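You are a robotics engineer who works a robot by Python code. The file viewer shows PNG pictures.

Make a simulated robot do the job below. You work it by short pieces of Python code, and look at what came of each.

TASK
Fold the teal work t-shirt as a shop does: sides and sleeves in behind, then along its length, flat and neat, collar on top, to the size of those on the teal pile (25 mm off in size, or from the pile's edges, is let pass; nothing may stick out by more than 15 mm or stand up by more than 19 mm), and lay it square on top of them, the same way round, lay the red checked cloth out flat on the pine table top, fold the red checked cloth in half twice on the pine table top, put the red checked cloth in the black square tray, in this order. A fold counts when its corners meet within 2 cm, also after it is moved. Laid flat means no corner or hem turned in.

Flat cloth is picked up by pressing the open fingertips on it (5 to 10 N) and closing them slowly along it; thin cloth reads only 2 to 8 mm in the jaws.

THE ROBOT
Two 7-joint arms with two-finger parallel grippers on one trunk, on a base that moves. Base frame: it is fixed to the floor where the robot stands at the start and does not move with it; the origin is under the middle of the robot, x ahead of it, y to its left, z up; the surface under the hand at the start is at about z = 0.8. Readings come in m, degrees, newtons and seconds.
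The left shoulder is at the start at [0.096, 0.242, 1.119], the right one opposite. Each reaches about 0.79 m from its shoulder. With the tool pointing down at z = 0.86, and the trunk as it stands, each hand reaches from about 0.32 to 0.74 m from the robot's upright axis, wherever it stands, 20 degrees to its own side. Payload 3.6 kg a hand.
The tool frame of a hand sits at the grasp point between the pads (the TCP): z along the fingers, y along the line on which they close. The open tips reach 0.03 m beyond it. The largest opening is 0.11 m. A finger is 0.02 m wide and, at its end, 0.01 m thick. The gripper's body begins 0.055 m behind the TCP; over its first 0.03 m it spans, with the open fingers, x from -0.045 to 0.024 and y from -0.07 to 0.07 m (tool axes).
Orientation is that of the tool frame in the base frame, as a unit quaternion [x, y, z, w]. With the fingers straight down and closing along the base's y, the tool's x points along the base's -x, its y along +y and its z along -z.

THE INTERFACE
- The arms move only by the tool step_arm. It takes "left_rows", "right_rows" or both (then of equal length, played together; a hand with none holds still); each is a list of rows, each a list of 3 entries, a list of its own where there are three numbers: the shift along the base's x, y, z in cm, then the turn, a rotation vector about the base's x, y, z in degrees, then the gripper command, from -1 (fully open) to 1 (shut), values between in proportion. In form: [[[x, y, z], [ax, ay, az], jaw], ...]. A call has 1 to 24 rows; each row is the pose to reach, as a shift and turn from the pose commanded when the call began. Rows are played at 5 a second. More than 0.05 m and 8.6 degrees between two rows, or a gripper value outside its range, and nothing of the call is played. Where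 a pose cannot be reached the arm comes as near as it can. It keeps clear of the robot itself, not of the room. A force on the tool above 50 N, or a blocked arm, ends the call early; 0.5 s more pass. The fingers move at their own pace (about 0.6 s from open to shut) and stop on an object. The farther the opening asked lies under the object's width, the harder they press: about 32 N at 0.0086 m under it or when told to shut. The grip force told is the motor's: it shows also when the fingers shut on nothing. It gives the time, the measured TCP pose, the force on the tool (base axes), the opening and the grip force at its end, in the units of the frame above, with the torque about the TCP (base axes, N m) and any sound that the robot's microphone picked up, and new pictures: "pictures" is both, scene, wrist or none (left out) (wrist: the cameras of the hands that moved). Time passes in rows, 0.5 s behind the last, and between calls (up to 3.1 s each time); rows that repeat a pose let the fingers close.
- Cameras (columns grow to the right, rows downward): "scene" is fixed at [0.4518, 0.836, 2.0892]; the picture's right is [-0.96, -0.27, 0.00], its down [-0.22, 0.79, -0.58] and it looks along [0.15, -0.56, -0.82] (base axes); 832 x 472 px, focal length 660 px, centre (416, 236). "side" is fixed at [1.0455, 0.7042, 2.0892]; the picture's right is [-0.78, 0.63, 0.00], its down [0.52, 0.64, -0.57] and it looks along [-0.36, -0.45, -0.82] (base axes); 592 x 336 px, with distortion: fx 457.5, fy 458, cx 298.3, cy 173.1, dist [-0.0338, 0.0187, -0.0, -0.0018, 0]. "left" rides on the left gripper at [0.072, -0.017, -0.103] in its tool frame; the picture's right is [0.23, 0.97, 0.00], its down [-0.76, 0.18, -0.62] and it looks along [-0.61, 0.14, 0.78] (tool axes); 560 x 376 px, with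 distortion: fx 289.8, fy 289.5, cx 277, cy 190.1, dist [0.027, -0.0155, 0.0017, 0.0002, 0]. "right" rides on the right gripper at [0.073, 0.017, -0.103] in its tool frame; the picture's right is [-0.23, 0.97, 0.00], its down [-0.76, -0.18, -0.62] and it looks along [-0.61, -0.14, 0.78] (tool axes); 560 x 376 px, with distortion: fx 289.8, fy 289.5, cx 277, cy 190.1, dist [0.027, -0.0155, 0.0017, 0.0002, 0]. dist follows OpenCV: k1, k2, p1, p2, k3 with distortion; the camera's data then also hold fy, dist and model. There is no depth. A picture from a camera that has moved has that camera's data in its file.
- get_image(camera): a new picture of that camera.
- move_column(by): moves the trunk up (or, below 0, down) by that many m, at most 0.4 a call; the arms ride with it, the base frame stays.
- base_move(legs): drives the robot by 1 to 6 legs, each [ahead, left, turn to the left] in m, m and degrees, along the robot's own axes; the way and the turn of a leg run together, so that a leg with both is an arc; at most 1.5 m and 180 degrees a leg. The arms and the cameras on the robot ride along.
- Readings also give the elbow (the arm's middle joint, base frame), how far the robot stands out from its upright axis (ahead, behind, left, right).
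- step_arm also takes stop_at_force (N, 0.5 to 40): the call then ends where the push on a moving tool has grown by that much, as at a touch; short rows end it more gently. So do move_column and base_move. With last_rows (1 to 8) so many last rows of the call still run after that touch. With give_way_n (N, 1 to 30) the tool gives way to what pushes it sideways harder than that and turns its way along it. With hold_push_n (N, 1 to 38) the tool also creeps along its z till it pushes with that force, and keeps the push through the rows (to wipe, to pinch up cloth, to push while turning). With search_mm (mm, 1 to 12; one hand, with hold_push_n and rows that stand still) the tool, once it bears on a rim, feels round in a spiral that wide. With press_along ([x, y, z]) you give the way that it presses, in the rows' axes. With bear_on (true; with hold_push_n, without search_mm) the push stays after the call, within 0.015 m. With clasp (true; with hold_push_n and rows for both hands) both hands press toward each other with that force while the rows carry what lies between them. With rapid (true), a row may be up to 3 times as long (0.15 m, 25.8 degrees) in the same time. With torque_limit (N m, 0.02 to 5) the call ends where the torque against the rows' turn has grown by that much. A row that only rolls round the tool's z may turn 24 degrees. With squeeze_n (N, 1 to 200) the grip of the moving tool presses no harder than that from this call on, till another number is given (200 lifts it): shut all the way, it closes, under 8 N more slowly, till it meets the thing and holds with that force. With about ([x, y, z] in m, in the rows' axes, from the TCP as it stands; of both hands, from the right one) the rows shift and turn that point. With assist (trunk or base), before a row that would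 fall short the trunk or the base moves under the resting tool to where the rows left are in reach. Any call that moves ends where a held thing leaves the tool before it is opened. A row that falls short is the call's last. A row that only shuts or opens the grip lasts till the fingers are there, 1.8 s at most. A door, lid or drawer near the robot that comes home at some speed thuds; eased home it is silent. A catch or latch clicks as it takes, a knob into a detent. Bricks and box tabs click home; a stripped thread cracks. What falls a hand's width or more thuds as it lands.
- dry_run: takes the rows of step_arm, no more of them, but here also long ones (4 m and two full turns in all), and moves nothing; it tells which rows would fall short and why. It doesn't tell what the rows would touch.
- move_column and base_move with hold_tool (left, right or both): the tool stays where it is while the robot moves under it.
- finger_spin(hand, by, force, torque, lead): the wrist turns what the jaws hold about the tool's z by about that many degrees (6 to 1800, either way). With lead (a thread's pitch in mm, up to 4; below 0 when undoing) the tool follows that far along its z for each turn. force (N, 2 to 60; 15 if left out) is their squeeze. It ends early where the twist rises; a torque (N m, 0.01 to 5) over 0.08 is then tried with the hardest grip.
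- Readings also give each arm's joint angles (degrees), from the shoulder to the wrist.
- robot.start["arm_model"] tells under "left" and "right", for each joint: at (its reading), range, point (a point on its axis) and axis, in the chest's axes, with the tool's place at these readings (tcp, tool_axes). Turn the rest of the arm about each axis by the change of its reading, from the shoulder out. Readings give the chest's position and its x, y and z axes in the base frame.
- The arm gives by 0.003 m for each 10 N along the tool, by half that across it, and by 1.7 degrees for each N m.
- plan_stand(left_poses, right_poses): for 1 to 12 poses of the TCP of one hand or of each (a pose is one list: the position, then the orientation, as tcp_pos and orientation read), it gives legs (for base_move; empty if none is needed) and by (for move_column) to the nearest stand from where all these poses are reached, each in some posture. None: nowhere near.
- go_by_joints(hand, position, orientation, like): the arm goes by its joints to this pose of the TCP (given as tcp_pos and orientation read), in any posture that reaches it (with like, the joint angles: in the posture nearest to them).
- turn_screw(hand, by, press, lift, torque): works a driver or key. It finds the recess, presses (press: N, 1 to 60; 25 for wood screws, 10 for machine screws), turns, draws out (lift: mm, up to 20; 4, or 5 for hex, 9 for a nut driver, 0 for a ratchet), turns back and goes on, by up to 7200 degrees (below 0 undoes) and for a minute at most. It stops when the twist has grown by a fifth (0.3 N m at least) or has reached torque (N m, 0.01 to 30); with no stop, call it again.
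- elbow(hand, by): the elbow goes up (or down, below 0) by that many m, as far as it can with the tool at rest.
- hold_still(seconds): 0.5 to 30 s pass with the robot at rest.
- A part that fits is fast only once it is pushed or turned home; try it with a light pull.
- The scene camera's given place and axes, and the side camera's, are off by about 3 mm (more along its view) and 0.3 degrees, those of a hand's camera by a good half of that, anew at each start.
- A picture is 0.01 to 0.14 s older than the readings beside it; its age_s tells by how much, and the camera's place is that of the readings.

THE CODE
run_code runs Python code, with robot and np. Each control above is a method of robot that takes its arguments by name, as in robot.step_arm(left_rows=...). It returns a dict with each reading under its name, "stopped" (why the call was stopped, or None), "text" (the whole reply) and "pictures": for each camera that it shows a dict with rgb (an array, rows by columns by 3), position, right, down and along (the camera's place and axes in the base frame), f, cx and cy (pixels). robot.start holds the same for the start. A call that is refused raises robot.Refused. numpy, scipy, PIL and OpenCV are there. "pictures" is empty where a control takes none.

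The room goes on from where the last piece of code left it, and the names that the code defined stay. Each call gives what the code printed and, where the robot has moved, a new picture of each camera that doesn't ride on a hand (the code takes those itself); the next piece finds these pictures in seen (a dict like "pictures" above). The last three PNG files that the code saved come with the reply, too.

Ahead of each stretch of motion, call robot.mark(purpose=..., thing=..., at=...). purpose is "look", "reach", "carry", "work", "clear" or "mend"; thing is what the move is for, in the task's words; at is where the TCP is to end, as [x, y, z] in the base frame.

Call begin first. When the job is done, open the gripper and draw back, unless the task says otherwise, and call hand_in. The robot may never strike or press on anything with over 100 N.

Request:
begin()

```text
The code runs in /workdir/runs/start0.
clock: 0.0
left_tcp_pos: [0.3506, 0.2238, 1.0908]
left_orientation: [0.0, 1.0, 0.003, 0.004]
left_contact_force: [0.0, 0.0, 0.0]
left_moment: [0.0, 0.0, 0.0]
left_width: 0.11
left_grasp_force: 0.2
left_joint angles: [136.1, 57.9, -91.3, 131.4, 163.3, -122.0, 117.6]
left_elbow: [0.254, 0.4909, 1.224]
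right_tcp_pos: [0.3841, -0.1472, 1.0906]
right_orientation: [0.004, 1.0, 0.002, -0.003]
right_contact_force: [0.0, 0.0, 0.0]
right_moment: [0.0, 0.0, 0.0]
right_width: 0.11
right_grasp_force: 0.0
right_joint angles: [134.3, 41.4, -93.2, 121.5, -97.0, 113.4, -136.6]
right_elbow: [0.3112, -0.4259, 1.2519]
trunk travel left (down, up): [-0.236, 0.527]
robot x, y, heading: [0.0029, -0.0037, 0.1]
stands out: [0.44, 0.27, 0.55, 0.49]
chest position: [0.0766, 0.0002, 1.1225]
chest axes: [[0.9774, 0.0, -0.2115], [0.0, 1.0, 0.0], [0.2115, 0.0, 0.9774]]
at 0 s; pictures: scene, side
```

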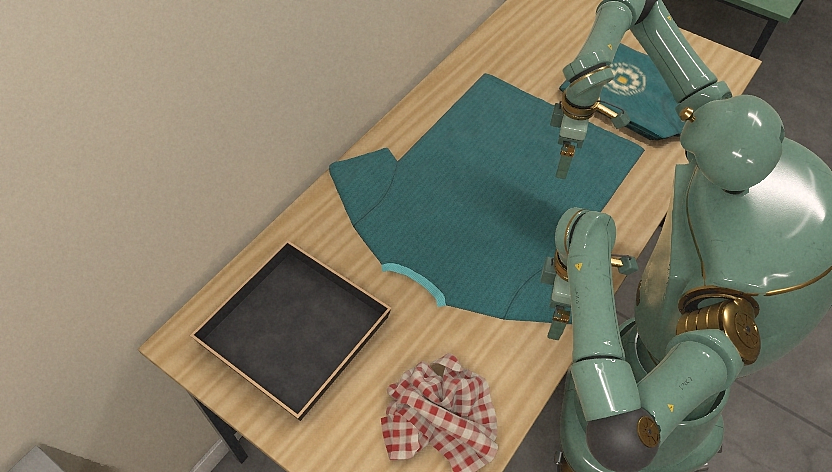

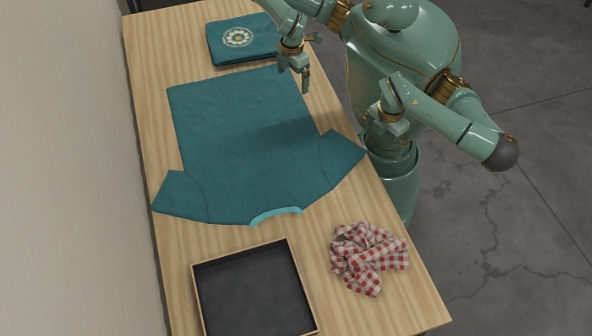

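```python
import numpy as np, cv2
from PIL import Image
print(robot.start.keys())
for k,v in robot.start['pictures'].items():
    print(k,{a:(b if a!='rgb' else b.shape) for a,b in v.items()})
print(robot.start['arm_model'])
P={}
for c in ['scene','side','left','right']:
    r=robot.get_image(camera=c)
    P[c]=r['pictures'][c]
    print(c,{a:(b if a!='rgb' else b.shape) for a,b in P[c].items()})
def save(n,im,s=1):
    im=np.asarray(im)
    if s!=1: im=cv2.resize(im,None,fx=s,fy=s,interpolation=cv2.INTER_CUBIC)
    Image.fromarray(im).save(n)
save('scene.png',P['scene']['rgb'],2)
save('side.png',P['side']['rgb'],3)
save('hands.png',np.hstack([P['left']['rgb'],P['right']['rgb']]),1.5)
```

```text
dict_keys(['stopped', 'text', 'clock', 'left_tcp_pos', 'left_orientation', 'left_contact_force', 'left_moment', 'left_width', 'left_grasp_force', 'left_joint angles', 'left_elbow', 'right_tcp_pos', 'right_orientation', 'right_contact_force', 'right_moment', 'right_width', 'right_grasp_force', 'right_joint angles', 'right_elbow', 'trunk travel left (down, up)', 'robot x, y, heading', 'stands out', 'chest position', 'chest axes', 'pictures', 'arm_model'])
scene {'position': array([0.4518, 0.836 , 2.0892]), 'right': array([-0.9641, -0.2655,  0.    ]), 'down': array([-0.217 ,  0.788 , -0.5762]), 'along': array([ 0.153 , -0.5555, -0.8173]), 'f': 660.0, 'cx': 416.0, 'cy': 236.0, 'age_s': 0.087, 'rgb': (472, 832, 3)}
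right {'position': array([ 0.3126, -0.1308,  1.1943]), 'right': array([0.235 , 0.972 , 0.0035]), 'down': array([ 0.7632, -0.1867,  0.6187]), 'along': array([ 0.602 , -0.1427, -0.7857]), 'f': 289.8, 'cx': 277.0, 'cy': 190.1, 'fy': 289.5, 'dist': array([ 0.027 , -0.0155,  0.0017,  0.0002,  0.    ]), 'model': 'radial', 'age_s': 0.093, 'rgb': (376, 560, 3)}
left {'position': array([0.2778, 0.2062, 1.1944]), 'right': array([-0.2282,  0.9736,  0.0045]), 'down': array([0.7559, 0.1742, 0.631 ]), 'along': array([ 0.6136,  0.1474, -0.7758]), 'f': 289.8, 'cx': 277.0, 'cy': 190.1, 'fy': 289.5, 'dist': array([ 0.027 , -0.0155,  0.0017,  0.0002,  0.    ]), 'model': 'radial', 'age_s': 0.094, 'rgb': (376, 560, 3)}
side {'position': array([1.0455, 0.7042, 2.0892]), 'right': array([-0.777 ,  0.6295,  0.    ]), 'down': array([ 0.5152,  0.6359, -0.5747]), 'along': array([-0.3618, -0.4465, -0.8184]), 'f': 457.5, 'cx': 298.3, 'cy': 173.1, 'fy': 458.0, 'dist': array([-0.0338,  0.0187, -0.    , -0.0018,  0.    ]), 'model': 'radial', 'age_s': 0.068, 'rgb': (336, 592, 3)}
{'left': {'at': [136.08, 57.9, -91.31, 131.35, 163.28, -121.97, 117.6], 'range': [[-66.0, 170.0], [-23.0, 147.0], [-147.0, 147.0], [2.0, 144.0], [-164.0, 164.0], [-164.0, 164.0], [-172.0, 172.0]], 'point': [[0.0194, 0.1736, 0.0002], [0.0194, 0.2417, 0.0002], [0.0538, 0.321, 0.036], [0.1519, 0.4905, 0.137], [0.1909, 0.4105, 0.1746], [0.232, 0.2227, 0.2125], [0.2441, 0.223, 0.1589]], 'axis': [[0.0, -1.0, 0.0], [-0.7206, 0.0, 0.6933], [-0.3684, -0.8471, -0.383], [0.7071, 0.0121, -0.7071], [-0.2097, 0.9585, -0.1933], [-0.8595, 0.3983, 0.3202], [-0.2209, -0.0049, 0.9753]], 'slides': [False, False, False, False, False, False, False], 'tcp': [0.274, 0.2237, 0.0272], 'tool_axes': [[-0.9753, -0.0005, -0.2209], [-0.0016, 1.0, 0.0047], [0.2209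, 0.0049, -0.9753]]}, 'right': {'at': [134.35, 41.36, -93.22, 121.52, -97.02, 113.43, -136.6], 'range': [[-66.0, 170.0], [-23.0, 147.0], [-147.0, 147.0], [2.0, 144.0], [-164.0, 164.0], [-164.0, 164.0], [-172.0, 172.0]], 'point': [[0.0194, -0.1737, 0.0002], [0.0194, -0.2418, 0.0002], [0.0696, -0.3036, 0.0493], [0.2016, -0.4261, 0.1762], [0.237, -0.3404, 0.2035], [0.2674, -0.1476, 0.2201], [0.2788, -0.1475, 0.1663]], 'axis': [[0.0, -1.0, 0.0], [0.6994, 0.0, -0.7147], [0.5364, -0.6608, 0.5249], [-0.6717, 0.0421, 0.7396], [0.155, 0.9843, 0.0847], [-0.4739, 0.6353, -0.6098], [0.2072, 0.0029, -0.9783]], 'slides': [False, False, False, False, False, False, False], 'tcp': [0.3068, -0.1471, 0.0342], 'tool_axes': [[-0.9783, 0.008, -0.2072], [0.0072, 1.0, 0.0044], [0.2072, 0.0029, -0.9783]]}}
scene {'position': array([0.4518, 0.836 , 2.0892]), 'right': array([-0.9641, -0.2655,  0.    ]), 'down': array([-0.217 ,  0.788 , -0.5762]), 'along': array([ 0.153 , -0.5555, -0.8173]), 'f': 660.0, 'cx': 416.0, 'cy': 236.0, 'age_s': 0.087, 'rgb': (472, 832, 3)}
side {'position': array([1.0455, 0.7042, 2.0892]), 'right': array([-0.777 ,  0.6295,  0.    ]), 'down': array([ 0.5152,  0.6359, -0.5747]), 'along': array([-0.3618, -0.4465, -0.8184]), 'f': 457.5, 'cx': 298.3, 'cy': 173.1, 'fy': 458.0, 'dist': array([-0.0338,  0.0187, -0.    , -0.0018,  0.    ]), 'model': 'radial', 'age_s': 0.068, 'rgb': (336, 592, 3)}
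left {'position': array([0.2778, 0.2062, 1.1944]), 'right': array([-0.2282,  0.9736,  0.0045]), 'down': array([0.7559, 0.1742, 0.631 ]), 'along': array([ 0.6136,  0.1474, -0.7758]), 'f': 289.8, 'cx': 277.0, 'cy': 190.1, 'fy': 289.5, 'dist': array([ 0.027 , -0.0155,  0.0017,  0.0002,  0.    ]), 'model': 'radial', 'age_s': 0.094, 'rgb': (376, 560, 3)}
right {'position': array([ 0.3126, -0.1308,  1.1943]), 'right': array([0.235 , 0.972 , 0.0035]), 'down': array([ 0.7632, -0.1867,  0.6187]), 'along': array([ 0.602 , -0.1427, -0.7857]), 'f': 289.8, 'cx': 277.0, 'cy': 190.1, 'fy': 289.5, 'dist': array([ 0.027 , -0.0155,  0.0017,  0.0002,  0.    ]), 'model': 'radial', 'age_s': 0.093, 'rgb': (376, 560, 3)}
at 0 s; pictures: scene.png, side.png, hands.png
```

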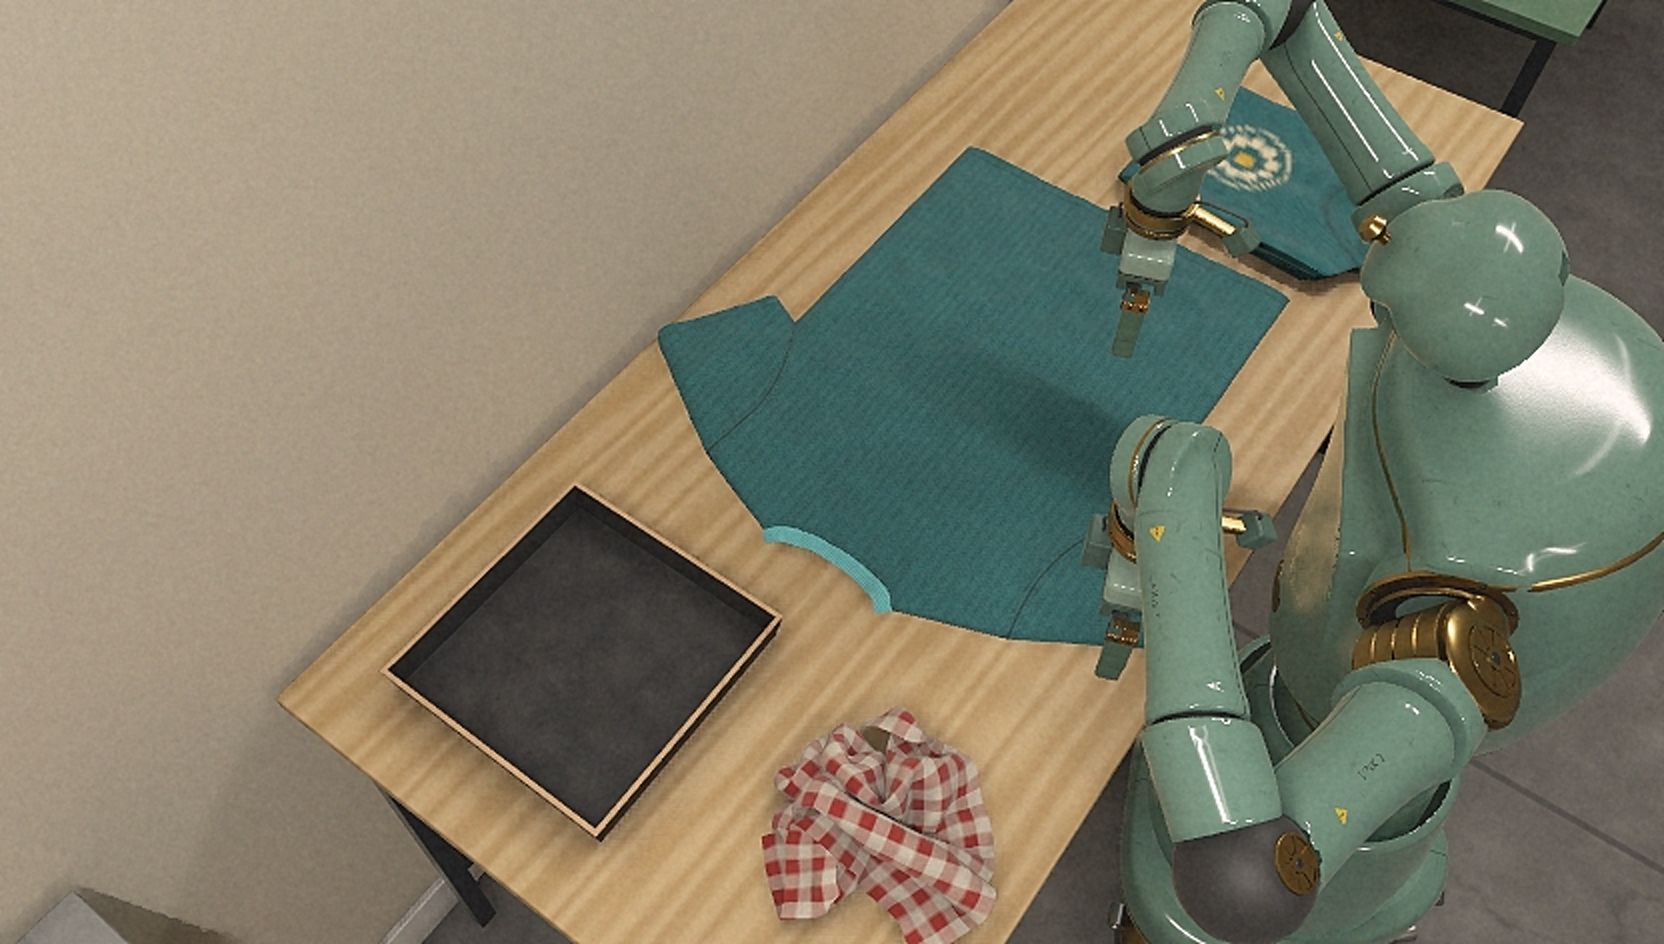

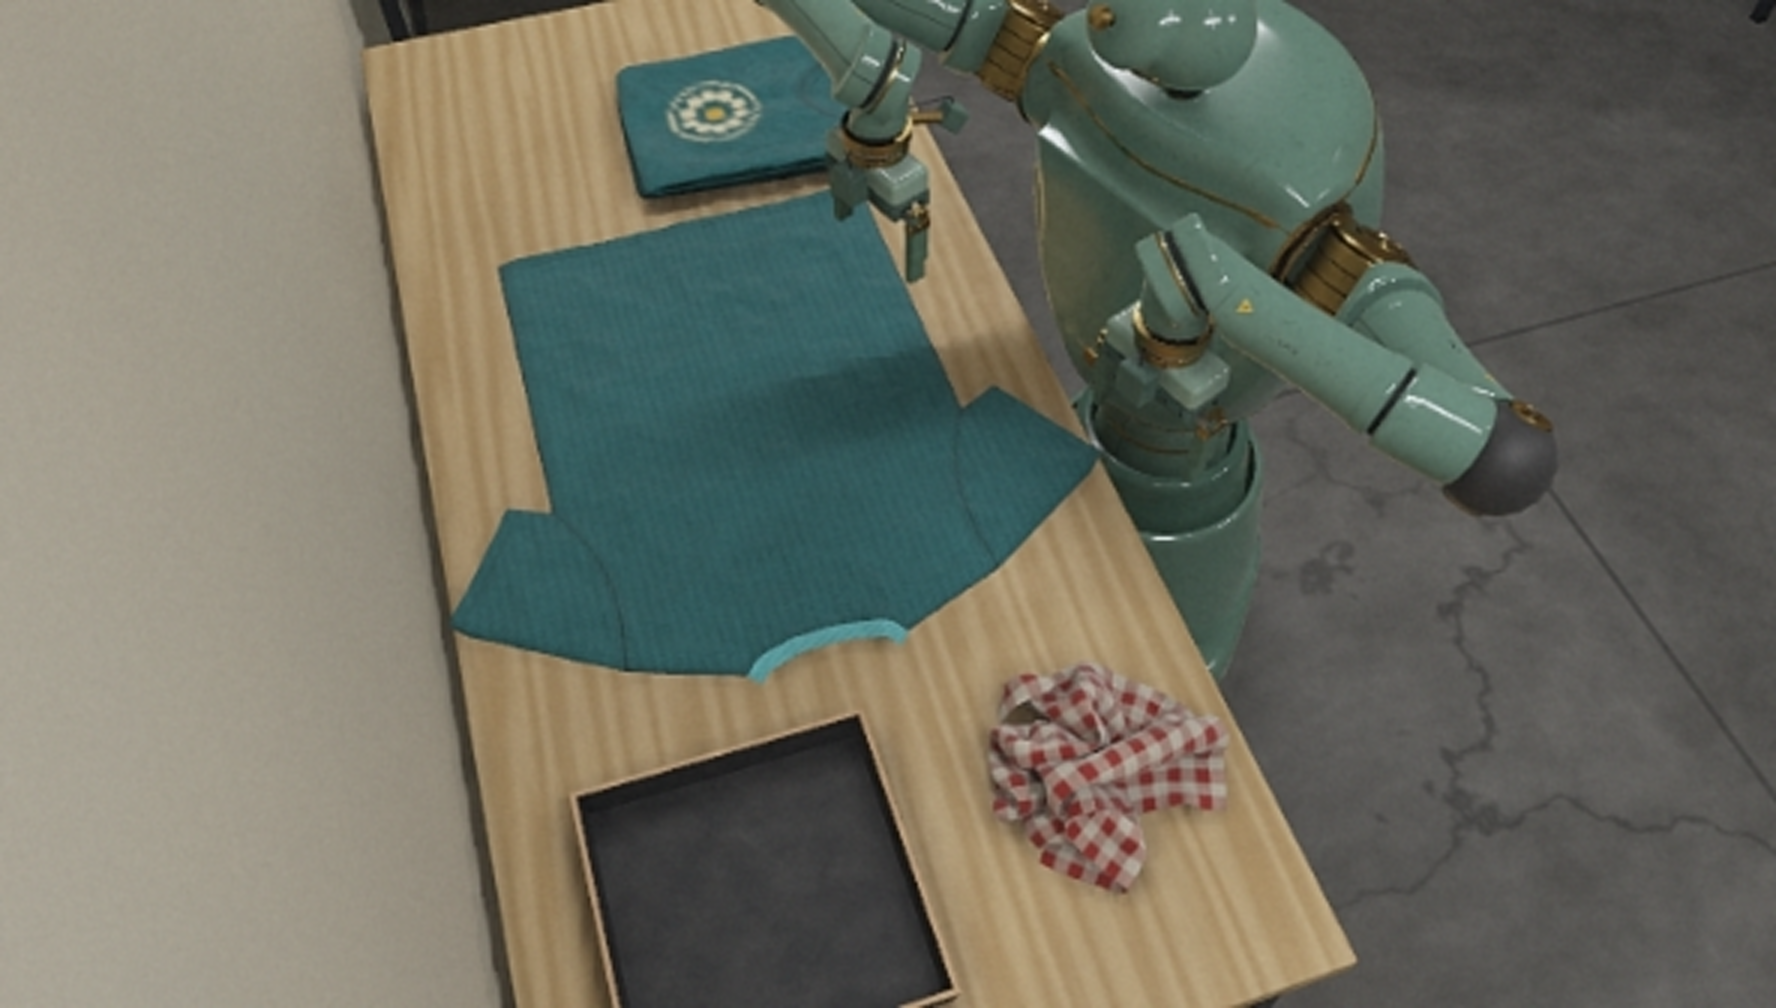

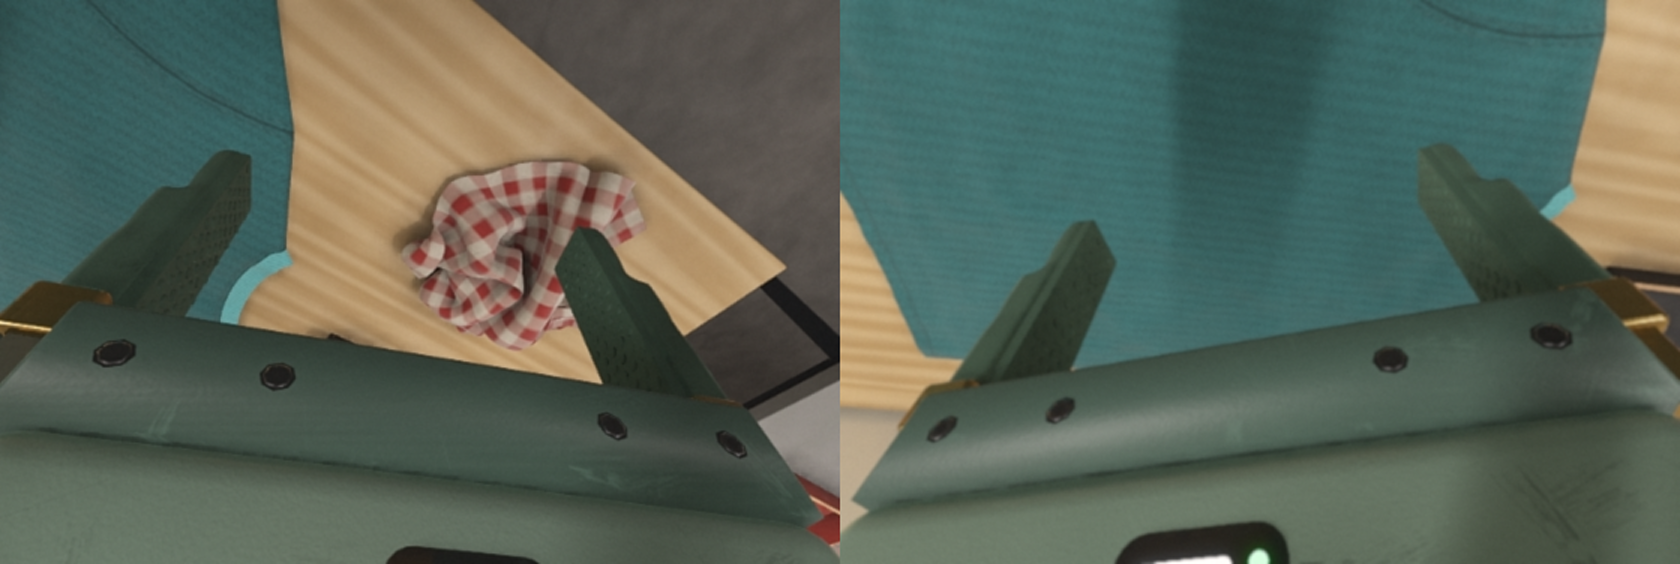

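```python
def proj(c,X):
    X=np.asarray(X,float); d=X-c['position']
    z=d@c['along']; x=(d@c['right'])/z; y=(d@c['down'])/z
    if 'dist' in c:
        k1,k2,p1,p2,k3=c['dist']; r2=x*x+y*y
        f=1+k1*r2+k2*r2**2+k3*r2**3
        x,y=x*f+2*p1*x*y+p2*(r2+2*x*x), y*f+p1*(r2+2*y*y)+2*p2*x*y
    u=c['f']*x+c['cx']; v=c.get('fy',c['f'])*y+c['cy']
    u=np.where(z>0.01,u,-1e4)
    return np.stack([u,v],-1)
def ray(c,u,v):
    K=np.array([[c['f'],0,c['cx']],[0,c.get('fy',c['f']),c['cy']],[0,0,1.]])
    p=cv2.undistortPoints(np.array([[[u,v]]],float),K,np.array(c.get('dist',np.zeros(5)),float))[0,0]
    d=c['right']*p[0]+c['down']*p[1]+c['along']
    return d/np.linalg.norm(d)
def bp(c,u,v,z=0.8):
    d=ray(c,u,v); return c['position']+d*(z-c['position'][2])/d[2]
def tri(obs):
    A=np.zeros((3,3));b=np.zeros(3)
    for c,u,v in obs:
        d=ray(c,u,v);M=np.eye(3)-np.outer(d,d);A+=M;b+=M@c['position']
    X=np.linalg.solve(A,b)
    return X,[np.round(proj(c,X)-[u,v],1) for c,u,v in obs]
def ortho(c,x0,x1,y0,y1,z=0.8,s=1000,grid=0.1,lab=True):
    # picture: up=+x, left=+y
    W=int((y1-y0)*s);H=int((x1-x0)*s)
    ys=y1-(np.arange(W)+.5)/s; xs=x1-(np.arange(H)+.5)/s
    Y,X=np.meshgrid(ys,xs)
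    uv=proj(c,np.stack([X,Y,np.full_like(X,z)],-1)).astype(np.float32)
    im=cv2.remap(c['rgb'],uv[...,0],uv[...,1],cv2.INTER_CUBIC)
    im=np.ascontiguousarray(im)
    if grid:
        ov=im.copy()
        for x in np.arange(np.ceil(x0/grid)*grid,x1,grid):
            r=int((x1-x)*s); cv2.line(ov,(0,r),(W,r),(255,255,255),1)
            if lab: cv2.putText(im,'%.2f'%x,(2,r-2),0,0.45,(255,255,0),1);cv2.putText(ov,'%.2f'%x,(2,r-2),0,0.45,(255,255,0),1)
        for y in np.arange(np.ceil(y0/grid)*grid,y1,grid):
            q=int((y1-y)*s); cv2.line(ov,(q,0),(q,H),(255,255,255),1)
            if lab: cv2.putText(im,'%.2f'%y,(q+2,12),0,0.45,(255,255,0),1);cv2.putText(ov,'%.2f'%y,(q+2,12),0,0.45,(255,255,0),1)
        im=cv2.addWeighted(im,0.7,ov,0.3,0)
    return im
save('o1.png',ortho(P['scene'],0.1,1.15,-1.1,0.9,s=900))
save('o2.png',ortho(P['side'],0.1,1.15,-1.1,0.9,s=900))
S=P['scene'];D=P['side']
for n,a,b in [('hem far',(972/2,147/2),(500/3,267/3)),('sleeve far tip',(660/2,330/2),(453/3,627/3)),('sleeve far low',(776/2,295/2),(508/3,510/3)),('collar far',(765/2,540/2),(757/3,683/3)),('collar near',(882/2,613/2),(907/3,640/3)),('tray',(781/2,620/2),(860/3,715/3)),('tray2',(576/2,486/2),(572/3,796/3))]:
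    print(n,tri([(S,a[0]-.25,a[1]-.25),(D,b[0]-.33,b[1]-.33)]))
```

```text
hem far (array([ 0.64300004, -0.58718288,  0.85505506]), [array([ 0.1, -0.3]), array([0.1, 0.2])])
sleeve far tip (array([ 0.94492965, -0.15216442,  0.85793972]), [array([ 0. , -0.1]), array([0. , 0.1])])
sleeve far low (array([ 0.8245633 , -0.24922352,  0.85503769]), [array([ 0.1, -0.2]), array([0.1, 0.2])])
collar far (array([0.73342801, 0.0943154 , 0.8412544 ]), [array([ 0.4, -0.9]), array([0.3, 0.6])])
collar near (array([0.58405138, 0.15403855, 0.84787006]), [array([ 0.3, -0.6]), array([0.2, 0.4])])
tray (array([0.68194988, 0.20067704, 0.86824814]), [array([ 0.4, -0.9]), array([0.3, 0.7])])
tray2 (array([0.94957181, 0.10182151, 0.87736222]), [array([ 0.7, -1.5]), array([0.5, 1.2])])
at 0 s; pictures: o1.png, o2.png
```

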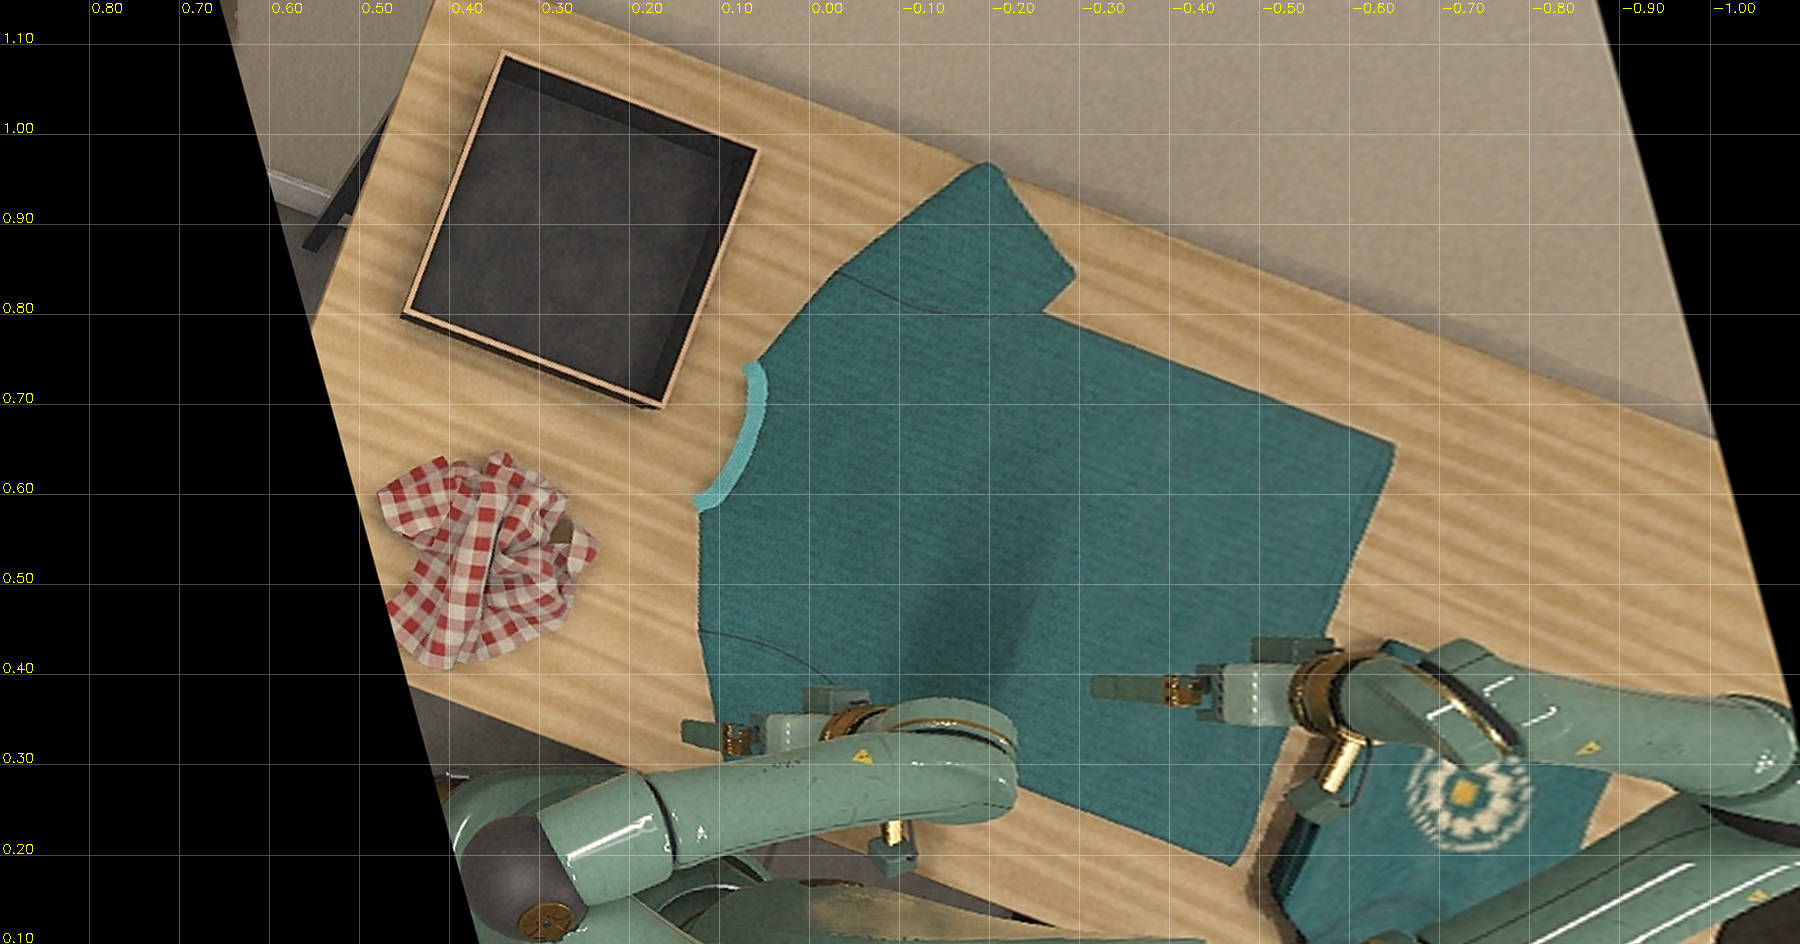

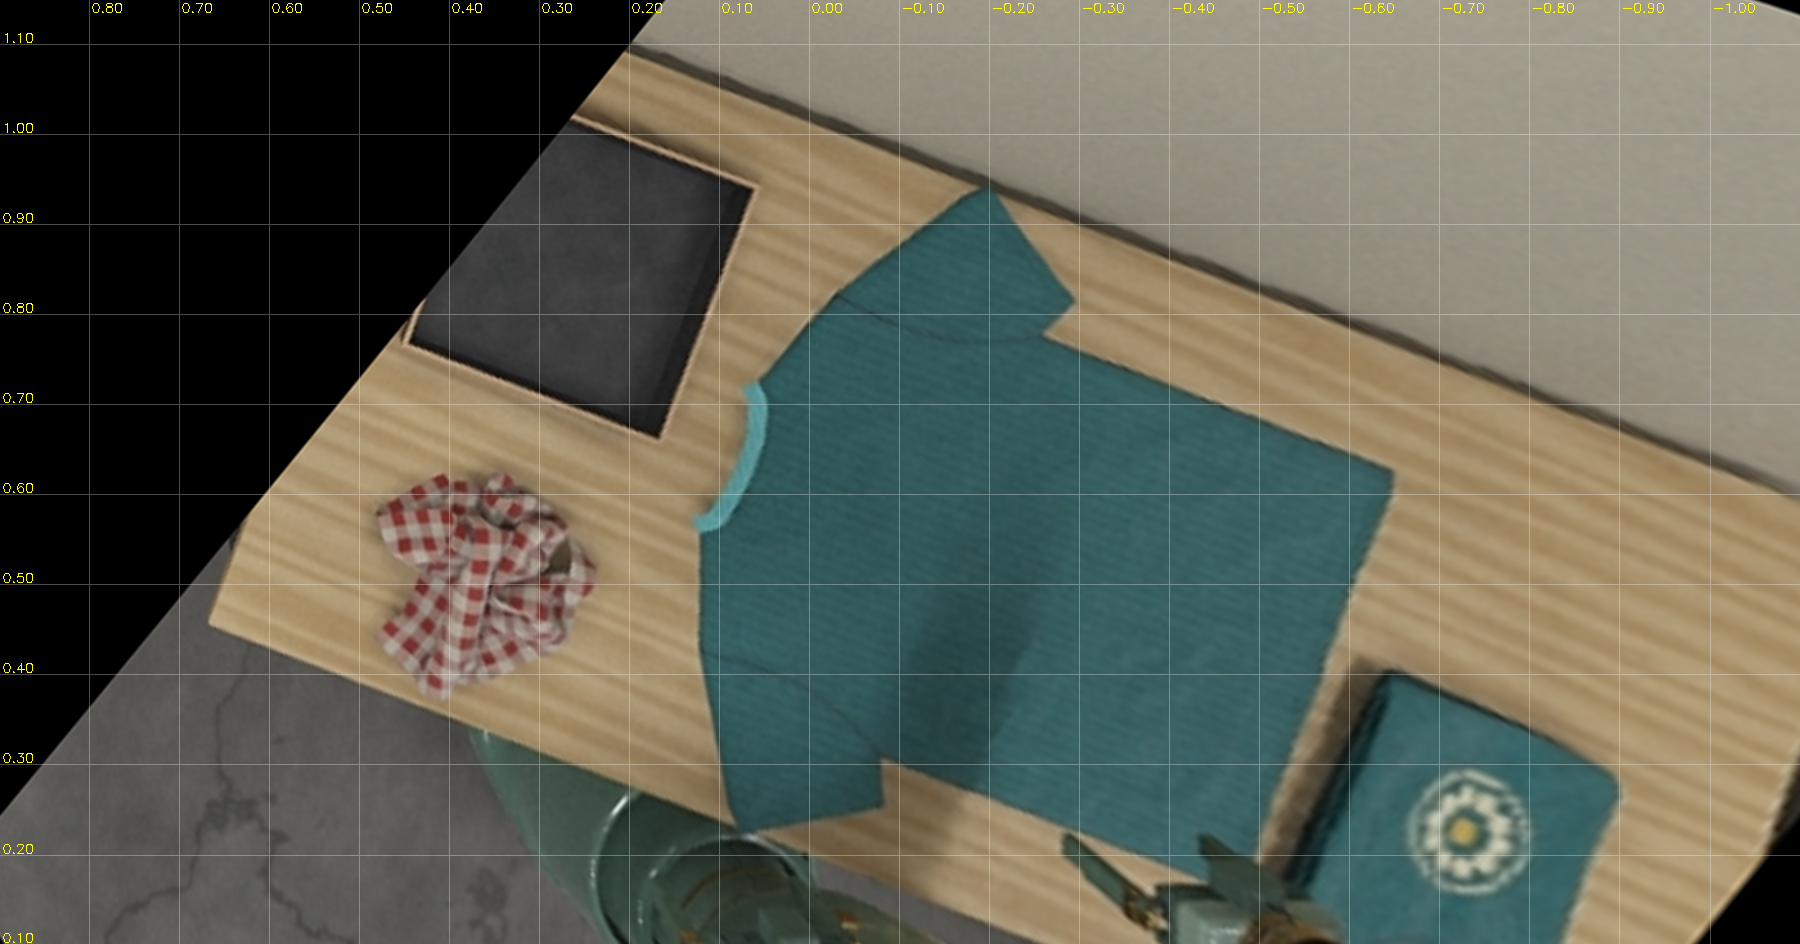

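```python
def crop(c,u,v,r=25,s=8):
    im=cv2.copyMakeBorder(c['rgb'],r,r,r,r,cv2.BORDER_CONSTANT)
    u=int(round(u));v=int(round(v))
    a=cv2.resize(im[v:v+2*r+1,u:u+2*r+1],None,fx=s,fy=s,interpolation=cv2.INTER_CUBIC)
    m=r*s+s//2
    cv2.drawMarker(a,(m,m),(255,0,0),cv2.MARKER_CROSS,10,1)
    cv2.putText(a,'%d,%d'%(u,v),(3,14),0,0.5,(255,255,0),1)
    return a
L=P['left'];R=P['right']
rows=[[crop(S,504,318),crop(D,332,189),crop(L,195,88),crop(R,510,23)],
      [crop(S,444,305),crop(D,302,210),crop(L,192,172),crop(R,488,128)],
      [crop(S,486,73),crop(D,166,89),crop(R,58,237),crop(L,524,178)],
      [crop(D,452,320),crop(S,139,350),crop(S,761,61),crop(D,121,16)]]
save('c.png',np.vstack([np.hstack(r) for r in rows]))
print(tri([(L,195,88),(R,510,23)]))
print(tri([(S,504,318),(D,332,189),(L,195,88),(R,510,23)]))
print(tri([(S,486,73),(D,166,89),(R,58,237)]))
print(tri([(D,452,320),(L,524,178)]))
```

```text
(array([0.4398286 , 0.13040522, 0.79331983]), [array([ 0. , -2.4]), array([0.3, 2.7])])
(array([0.43832622, 0.1268718 , 0.8050995 ]), [array([4.2, 2.3]), array([-1.3,  1.5]), array([-4.5, -1. ]), array([3.7, 3.9])])
(array([ 0.63520427, -0.64686487,  0.80018948]), [array([5.1, 1.7]), array([-2.1,  0.7]), array([2.4, 3.4])])
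(array([0.4634015 , 0.66816588, 0.81142424]), [array([-0.6,  0.1]), array([ 1.3, -0.3])])
at 0 s; pictures: c.png
```

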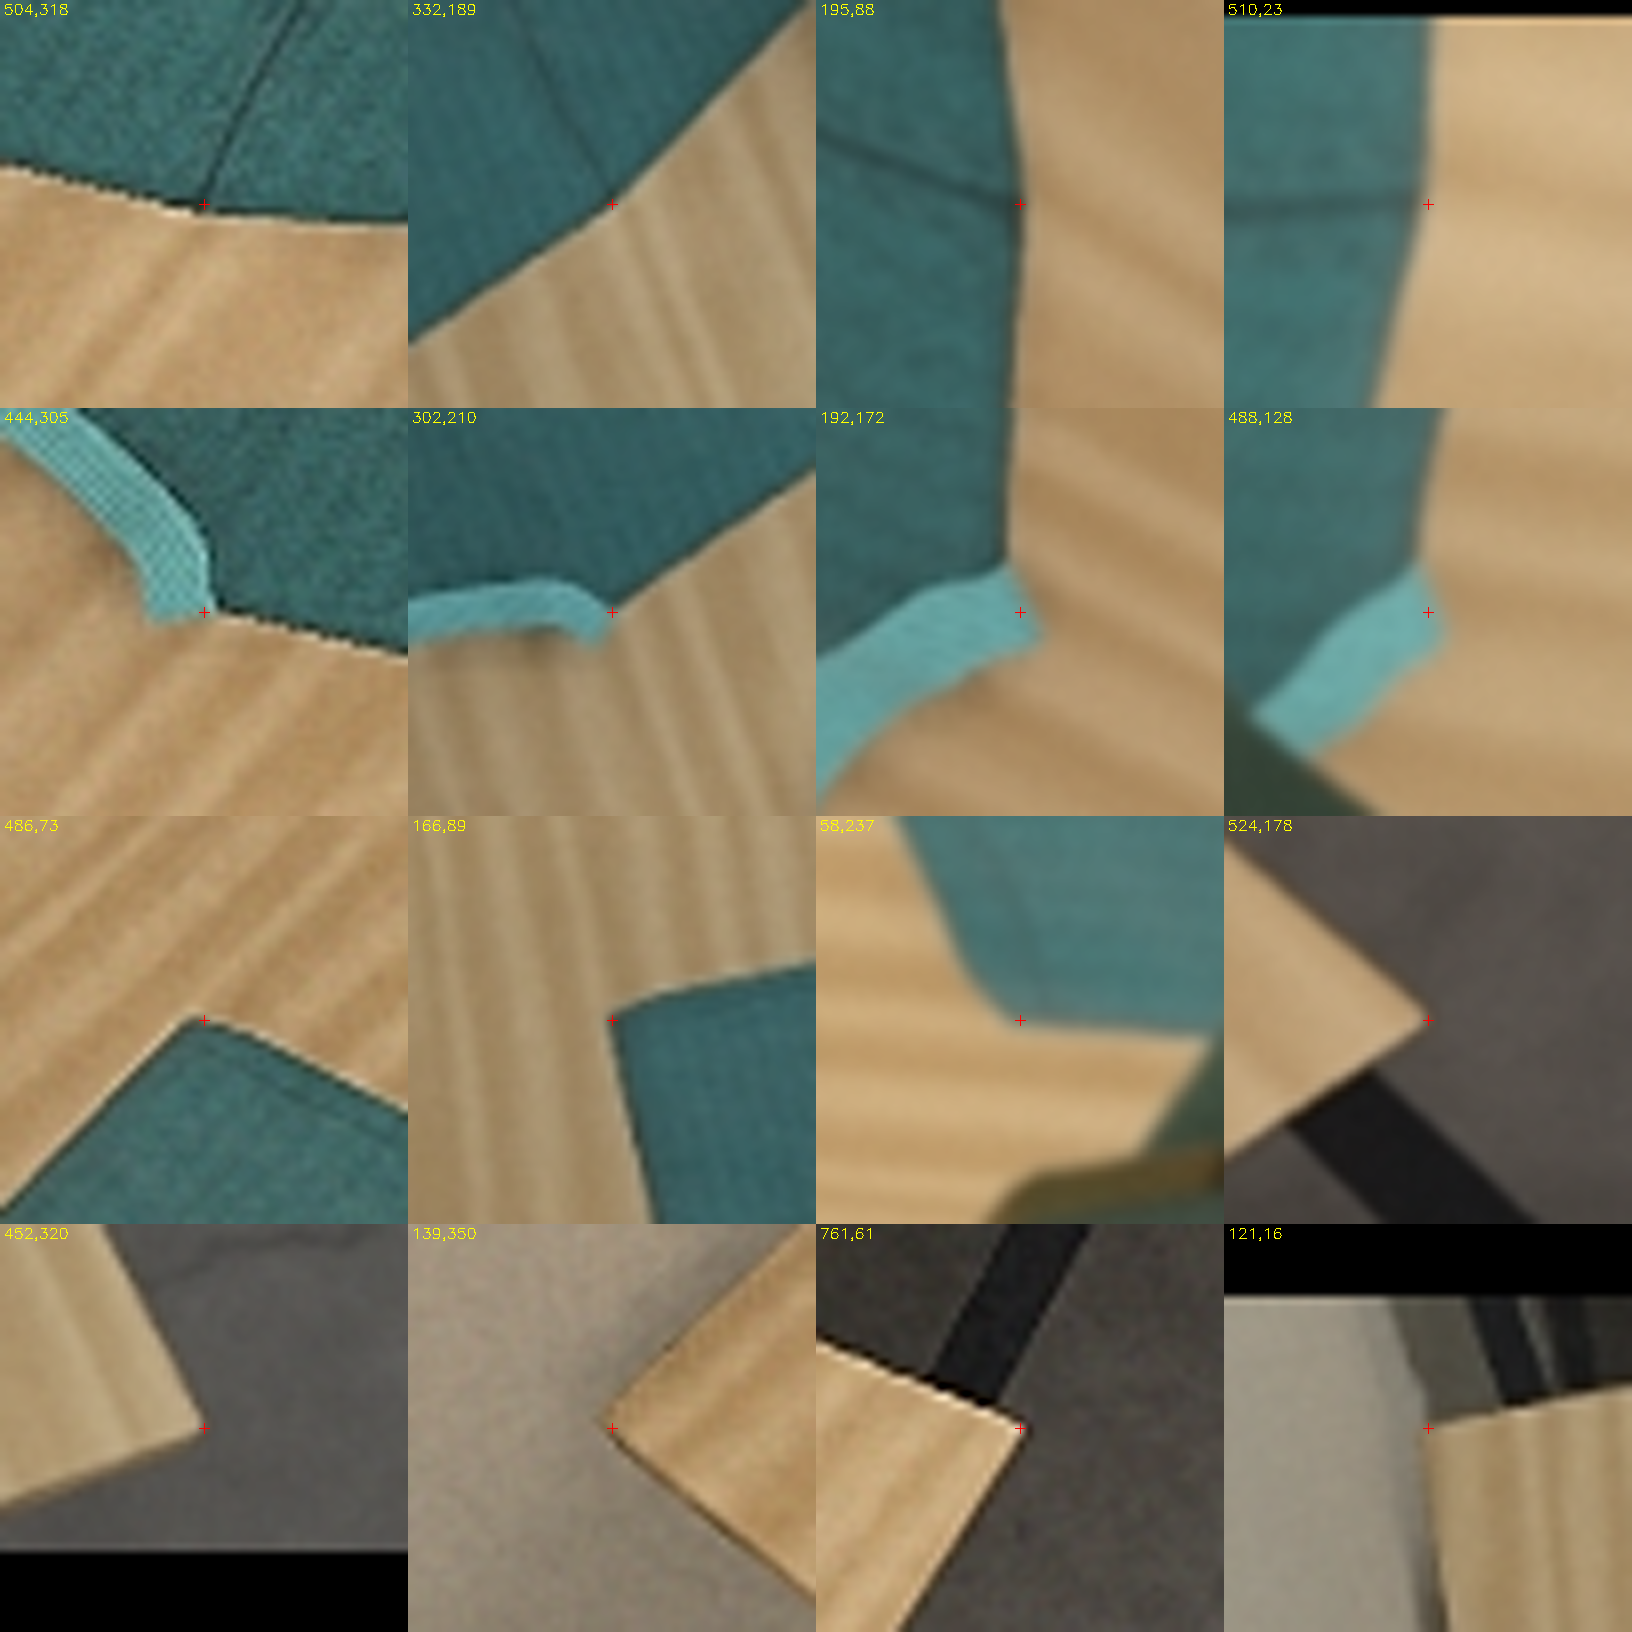

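```python
from scipy.spatial.transform import Rotation as Rot
from scipy.optimize import least_squares
def tips(r,h):
    p=np.array(r[h+'_tcp_pos']);Rm=Rot.from_quat(r[h+'_orientation']).as_matrix();w=r[h+'_width']
    return [p+Rm@np.array([0,s*(w/2+0.005),0.03]) for s in(1,-1)]
st=robot.start
rows=[]
for c in (S,D):
    row=[]
    for h in('left','right'):
        for t in tips(st,h):
            u,v=proj(c,t);row.append(crop(c,u,v));print(h,t.round(4),u,v)
    rows.append(row)
rows.append([crop(S,388,147),crop(S,397,160),crop(S,353,226),crop(S,384,265)])
rows.append([crop(D,169,170),crop(D,184,171),crop(D,208,223),crop(D,250,225)])
save('c.png',np.vstack([np.hstack(r) for r in rows]))
```

```text
left [0.3508 0.284  1.0612] 558.2756612217208 340.57633856726807
left [0.3508 0.164  1.0604] 567.8343690597372 282.87243449370817
right [ 0.3844 -0.0871  1.0608] 568.380610832395 176.9160594951405
right [ 0.3834 -0.2071  1.0604] 576.4980056423772 135.68068722603363
left [0.3508 0.284  1.0612] 396.380585768596 160.86038419914343
left [0.3508 0.164  1.0604] 366.6300092514101 135.34054984488648
right [ 0.3844 -0.0871  1.0608] 303.2334745811572 92.45962534918338
right [ 0.3834 -0.2071  1.0604] 280.08091050101314 71.9247368691334
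at 0 s; pictures: c.png
```

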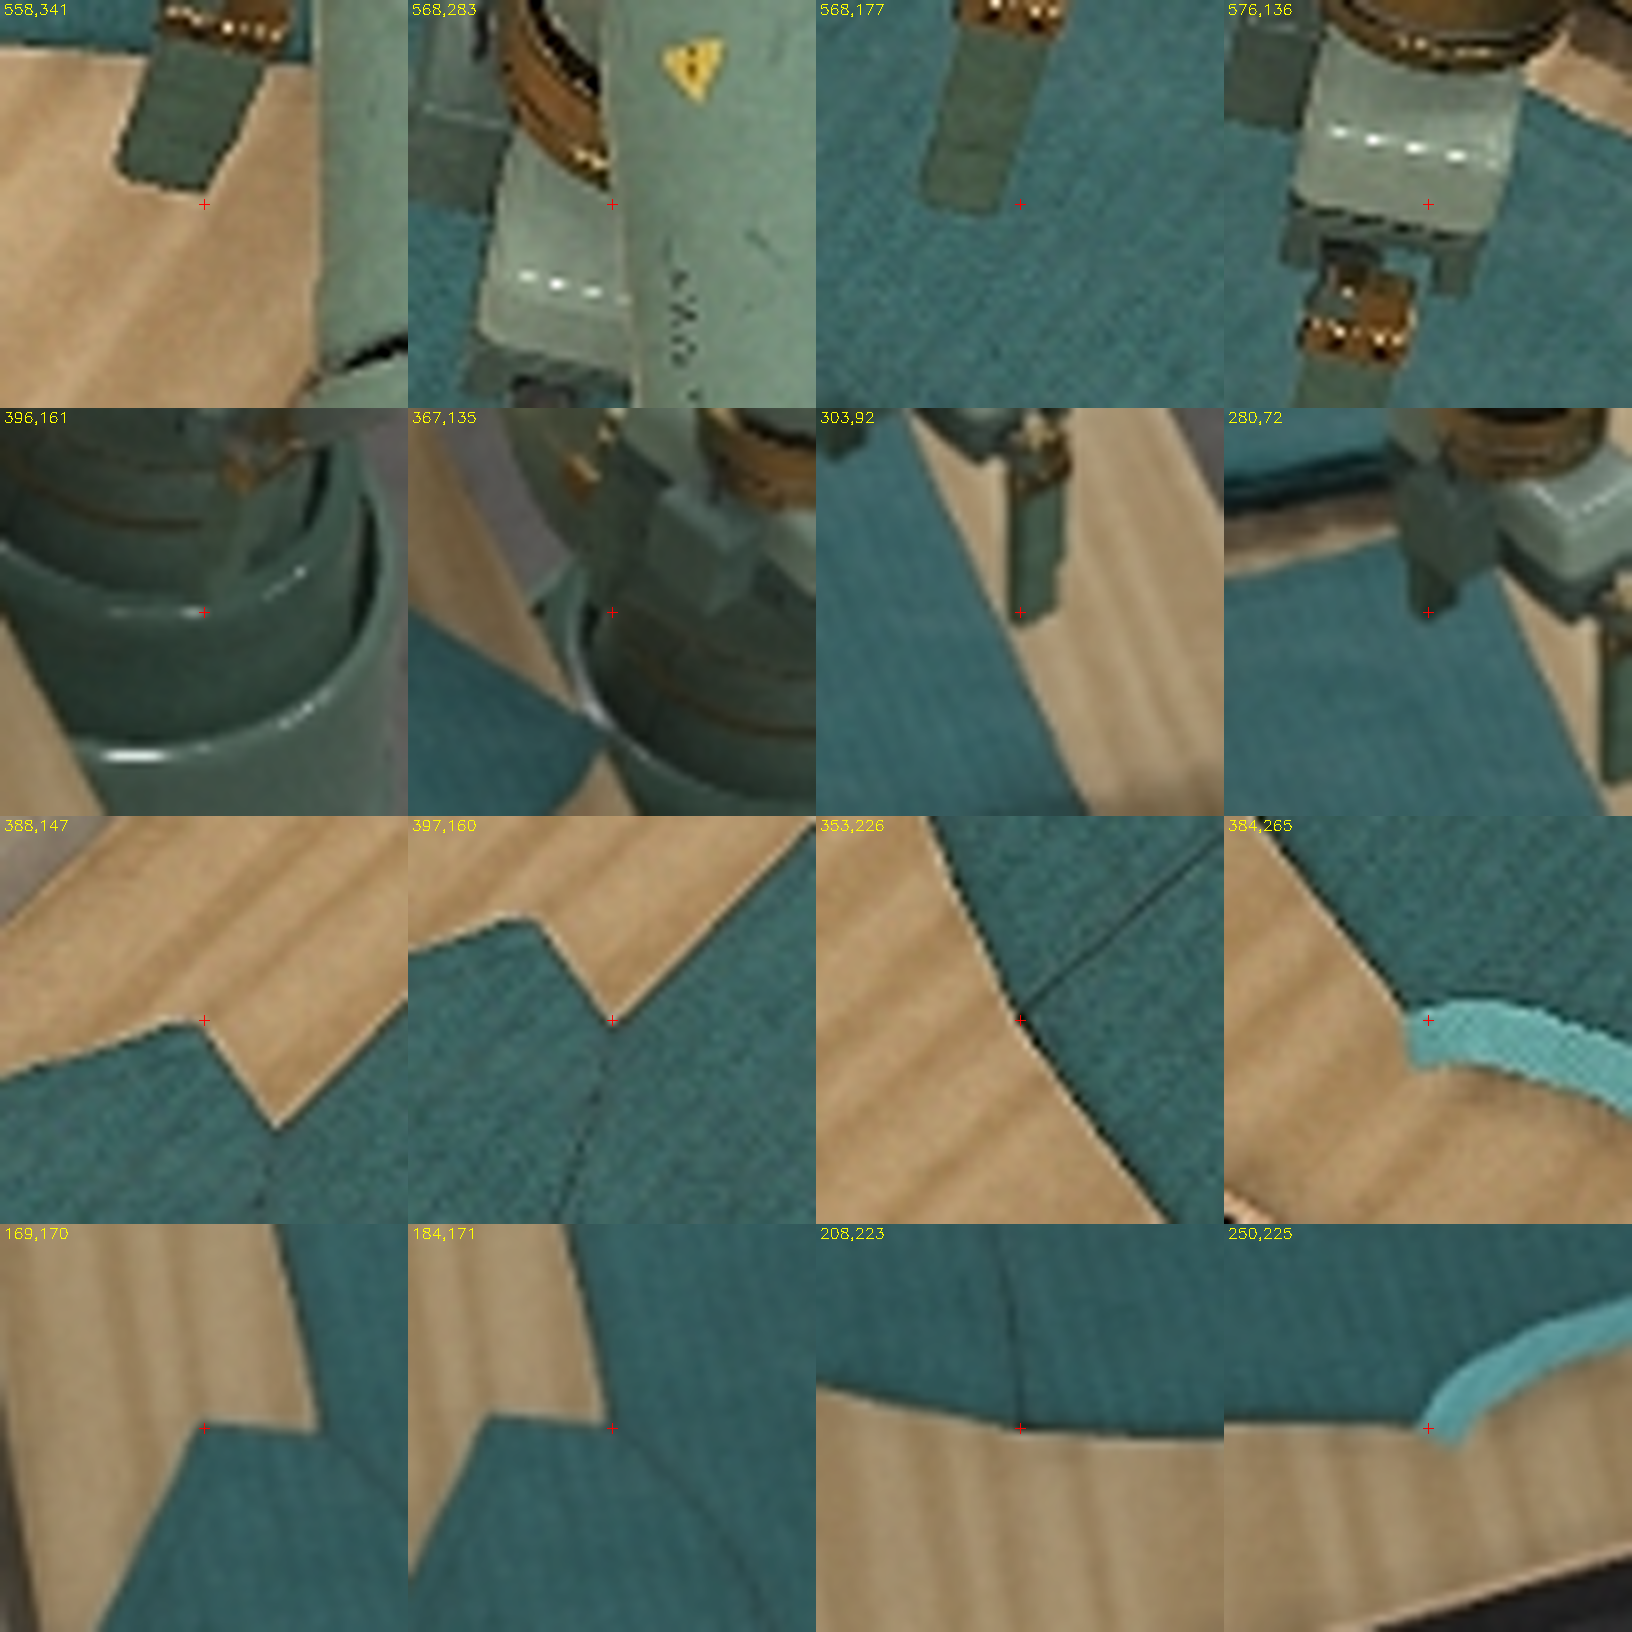

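```python
def adj(c,p):
    c=dict(c);Rm=Rot.from_rotvec(p[:3]).as_matrix()
    for k in('right','down','along'): c[k]=Rm@c[k]
    c['position']=c['position']+p[3:6]; return c
cams=[S,D,L,R]
obs=[ [(0,503.5,319),(1,332,189),(2,195.3,88),(3,509.7,21.5)],
      [(0,445.3,304.5),(1,301.7,210.3),(2,190.5,166),(3,486.5,122)],
      [(0,484.7,72.5),(1,165.7,88),(3,56,237)],
      [(1,452,320.5),(2,524,178)],
      [(0,387,147),(1,168.7,169.2)],[(0,397,160.5),(1,183.5,170.5)],[(0,352.7,226),(1,208,223)],[(0,381,264.5),(1,249,225)]]
def tipo(h,s,o):
    p=np.array(st[h+'_tcp_pos']);Rm=Rot.from_quat(st[h+'_orientation']).as_matrix()
    return p+Rm@np.array([0,s*(0.055+o),0.03])
known=[(0,tipo('left',1,0.01),553.1,338.4),(0,tipo('right',1,0.01),560.5,177.7),(1,tipo('right',1,0.008),304.2,92.7),(1,tipo('right',-1,0.005),280.5,72),(1,tipo('left',1,0.008),398.2,158.2)]
X0=np.array([bp(cams[o[0][0]],o[0][1],o[0][2])[:2] for o in obs])
def res(x):
    cs=[adj(c,x[6*i:6*i+6]) for i,c in enumerate(cams)]
    z=x[24];X=x[25:].reshape(-1,2);r=[]
    for k,o in enumerate(obs):
        for i,u,v in o: r+=list((proj(cs[i],[*X[k],z])-[u,v])/0.6)
    for i,Xk,u,v in known: r+=list((proj(cs[i],Xk)-[u,v])/1.7)
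    for i in range(4):
        r+=list(x[6*i:6*i+3]/np.radians(0.3 if i<2 else 0.35))+list(x[6*i+3:6*i+6]/(0.003 if i<2 else 0.003))
    r.append((z-0.803)/0.01)
    return np.array(r)
sol=least_squares(res,np.r_[np.zeros(24),0.8,X0.ravel()]);x=sol.x
print(sol.cost,x[24]);print(np.c_[np.degrees(x[:24].reshape(4,6)[:,:3]),1000*x[:24].reshape(4,6)[:,3:]].round(2));print(x[25:].reshape(-1,2).round(4))
CAL={'scene':x[0:6].copy(),'side':x[6:12].copy()}
S2=adj(S,CAL['scene']);D2=adj(D,CAL['side'])
cs=[bp(D2,452,320.5),bp(S2,138,350),bp(S2,761.5,61),bp(D2,120.7,15.7)]
print(np.round(cs,3))
e=cs[0]-cs[2];e2=cs[1]-cs[3];print(np.degrees(np.arctan2(e[1],e[0])),np.degrees(np.arctan2(e2[1],e2[0])),np.linalg.norm(e),np.linalg.norm(e2),np.linalg.norm(cs[0]-cs[1]),np.linalg.norm(cs[2]-cs[3]))
```

```text
10.340775571686445 0.8017695391877344
[[ 0.09  0.32 -0.55 -0.25  0.18 -1.22]
 [ 0.04 -0.22  0.    1.34  1.23  1.01]
 [-0.2   0.2  -0.15 -2.8  -3.03  0.85]
 [ 0.06 -0.22  0.31  2.3   1.84  1.12]]
[[ 0.4353  0.1275]
 [ 0.5665  0.1265]
 [ 0.6319 -0.6448]
 [ 0.4655  0.6718]
 [ 0.8221 -0.2919]
 [ 0.7845 -0.254 ]
 [ 0.8303 -0.0257]
 [ 0.7331  0.0622]]
[[ 0.465  0.672  0.8  ]
 [ 1.17   0.401  0.8  ]
 [-0.143 -0.908  0.8  ]
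 [ 0.56  -1.188  0.8  ]]
68.97106784947373 68.98481847394089 1.692871245542923 1.7017771174251977 0.7560806383790484 0.7565415762902747
at 0 s; pictures: none, as the robot has not moved
```

```python
TH=np.radians(-21.02)
EU=np.array([np.cos(TH),np.sin(TH),0]);EV=np.array([-np.sin(TH),np.cos(TH),0]);EZ=np.array([0,0,1.])
RT=np.stack([EU,EV,EZ],1)
def B(u,v,z=0.8): return RT@np.array([u,v,z])
def T(p): return np.asarray(p)@RT
def cal(name,c): return adj(c,CAL[name]) if name in CAL else c
def tort(c,u0,u1,v0,v1,z=0.802,s=1000,grid=0.1):
    c2=dict(c)
    for k in('right','down','along','position'): c2[k]=T(c[k])
    return ortho(c2,u0,u1,v0,v1,z,s,grid)
def grab(n): return cal(n,robot.get_image(camera=n)['pictures'][n])
def avg(n,k=4):
    cs=[grab(n) for i in range(k)];c=cs[-1];c['rgb']=np.mean([q['rgb'].astype(float) for q in cs],0).round().astype(np.uint8);return c
S2=avg('scene');D2=avg('side')
S0,D0=S2,D2
save('o1.png',tort(S2,0.15,1.0,-0.95,0.85,s=1000))
save('o2.png',tort(D2,0.15,1.0,-0.95,0.85,s=1000))
a=cv2.resize(S2['rgb'][20:160,540:720],None,fx=6,fy=6,interpolation=cv2.INTER_CUBIC)
b=cv2.resize(D2['rgb'][0:84,190:300],None,fx=10,fy=10,interpolation=cv2.INTER_CUBIC)
save('c.png',np.hstack([a,b]))
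```

```text
at 0 s; pictures: o1.png, o2.png
```

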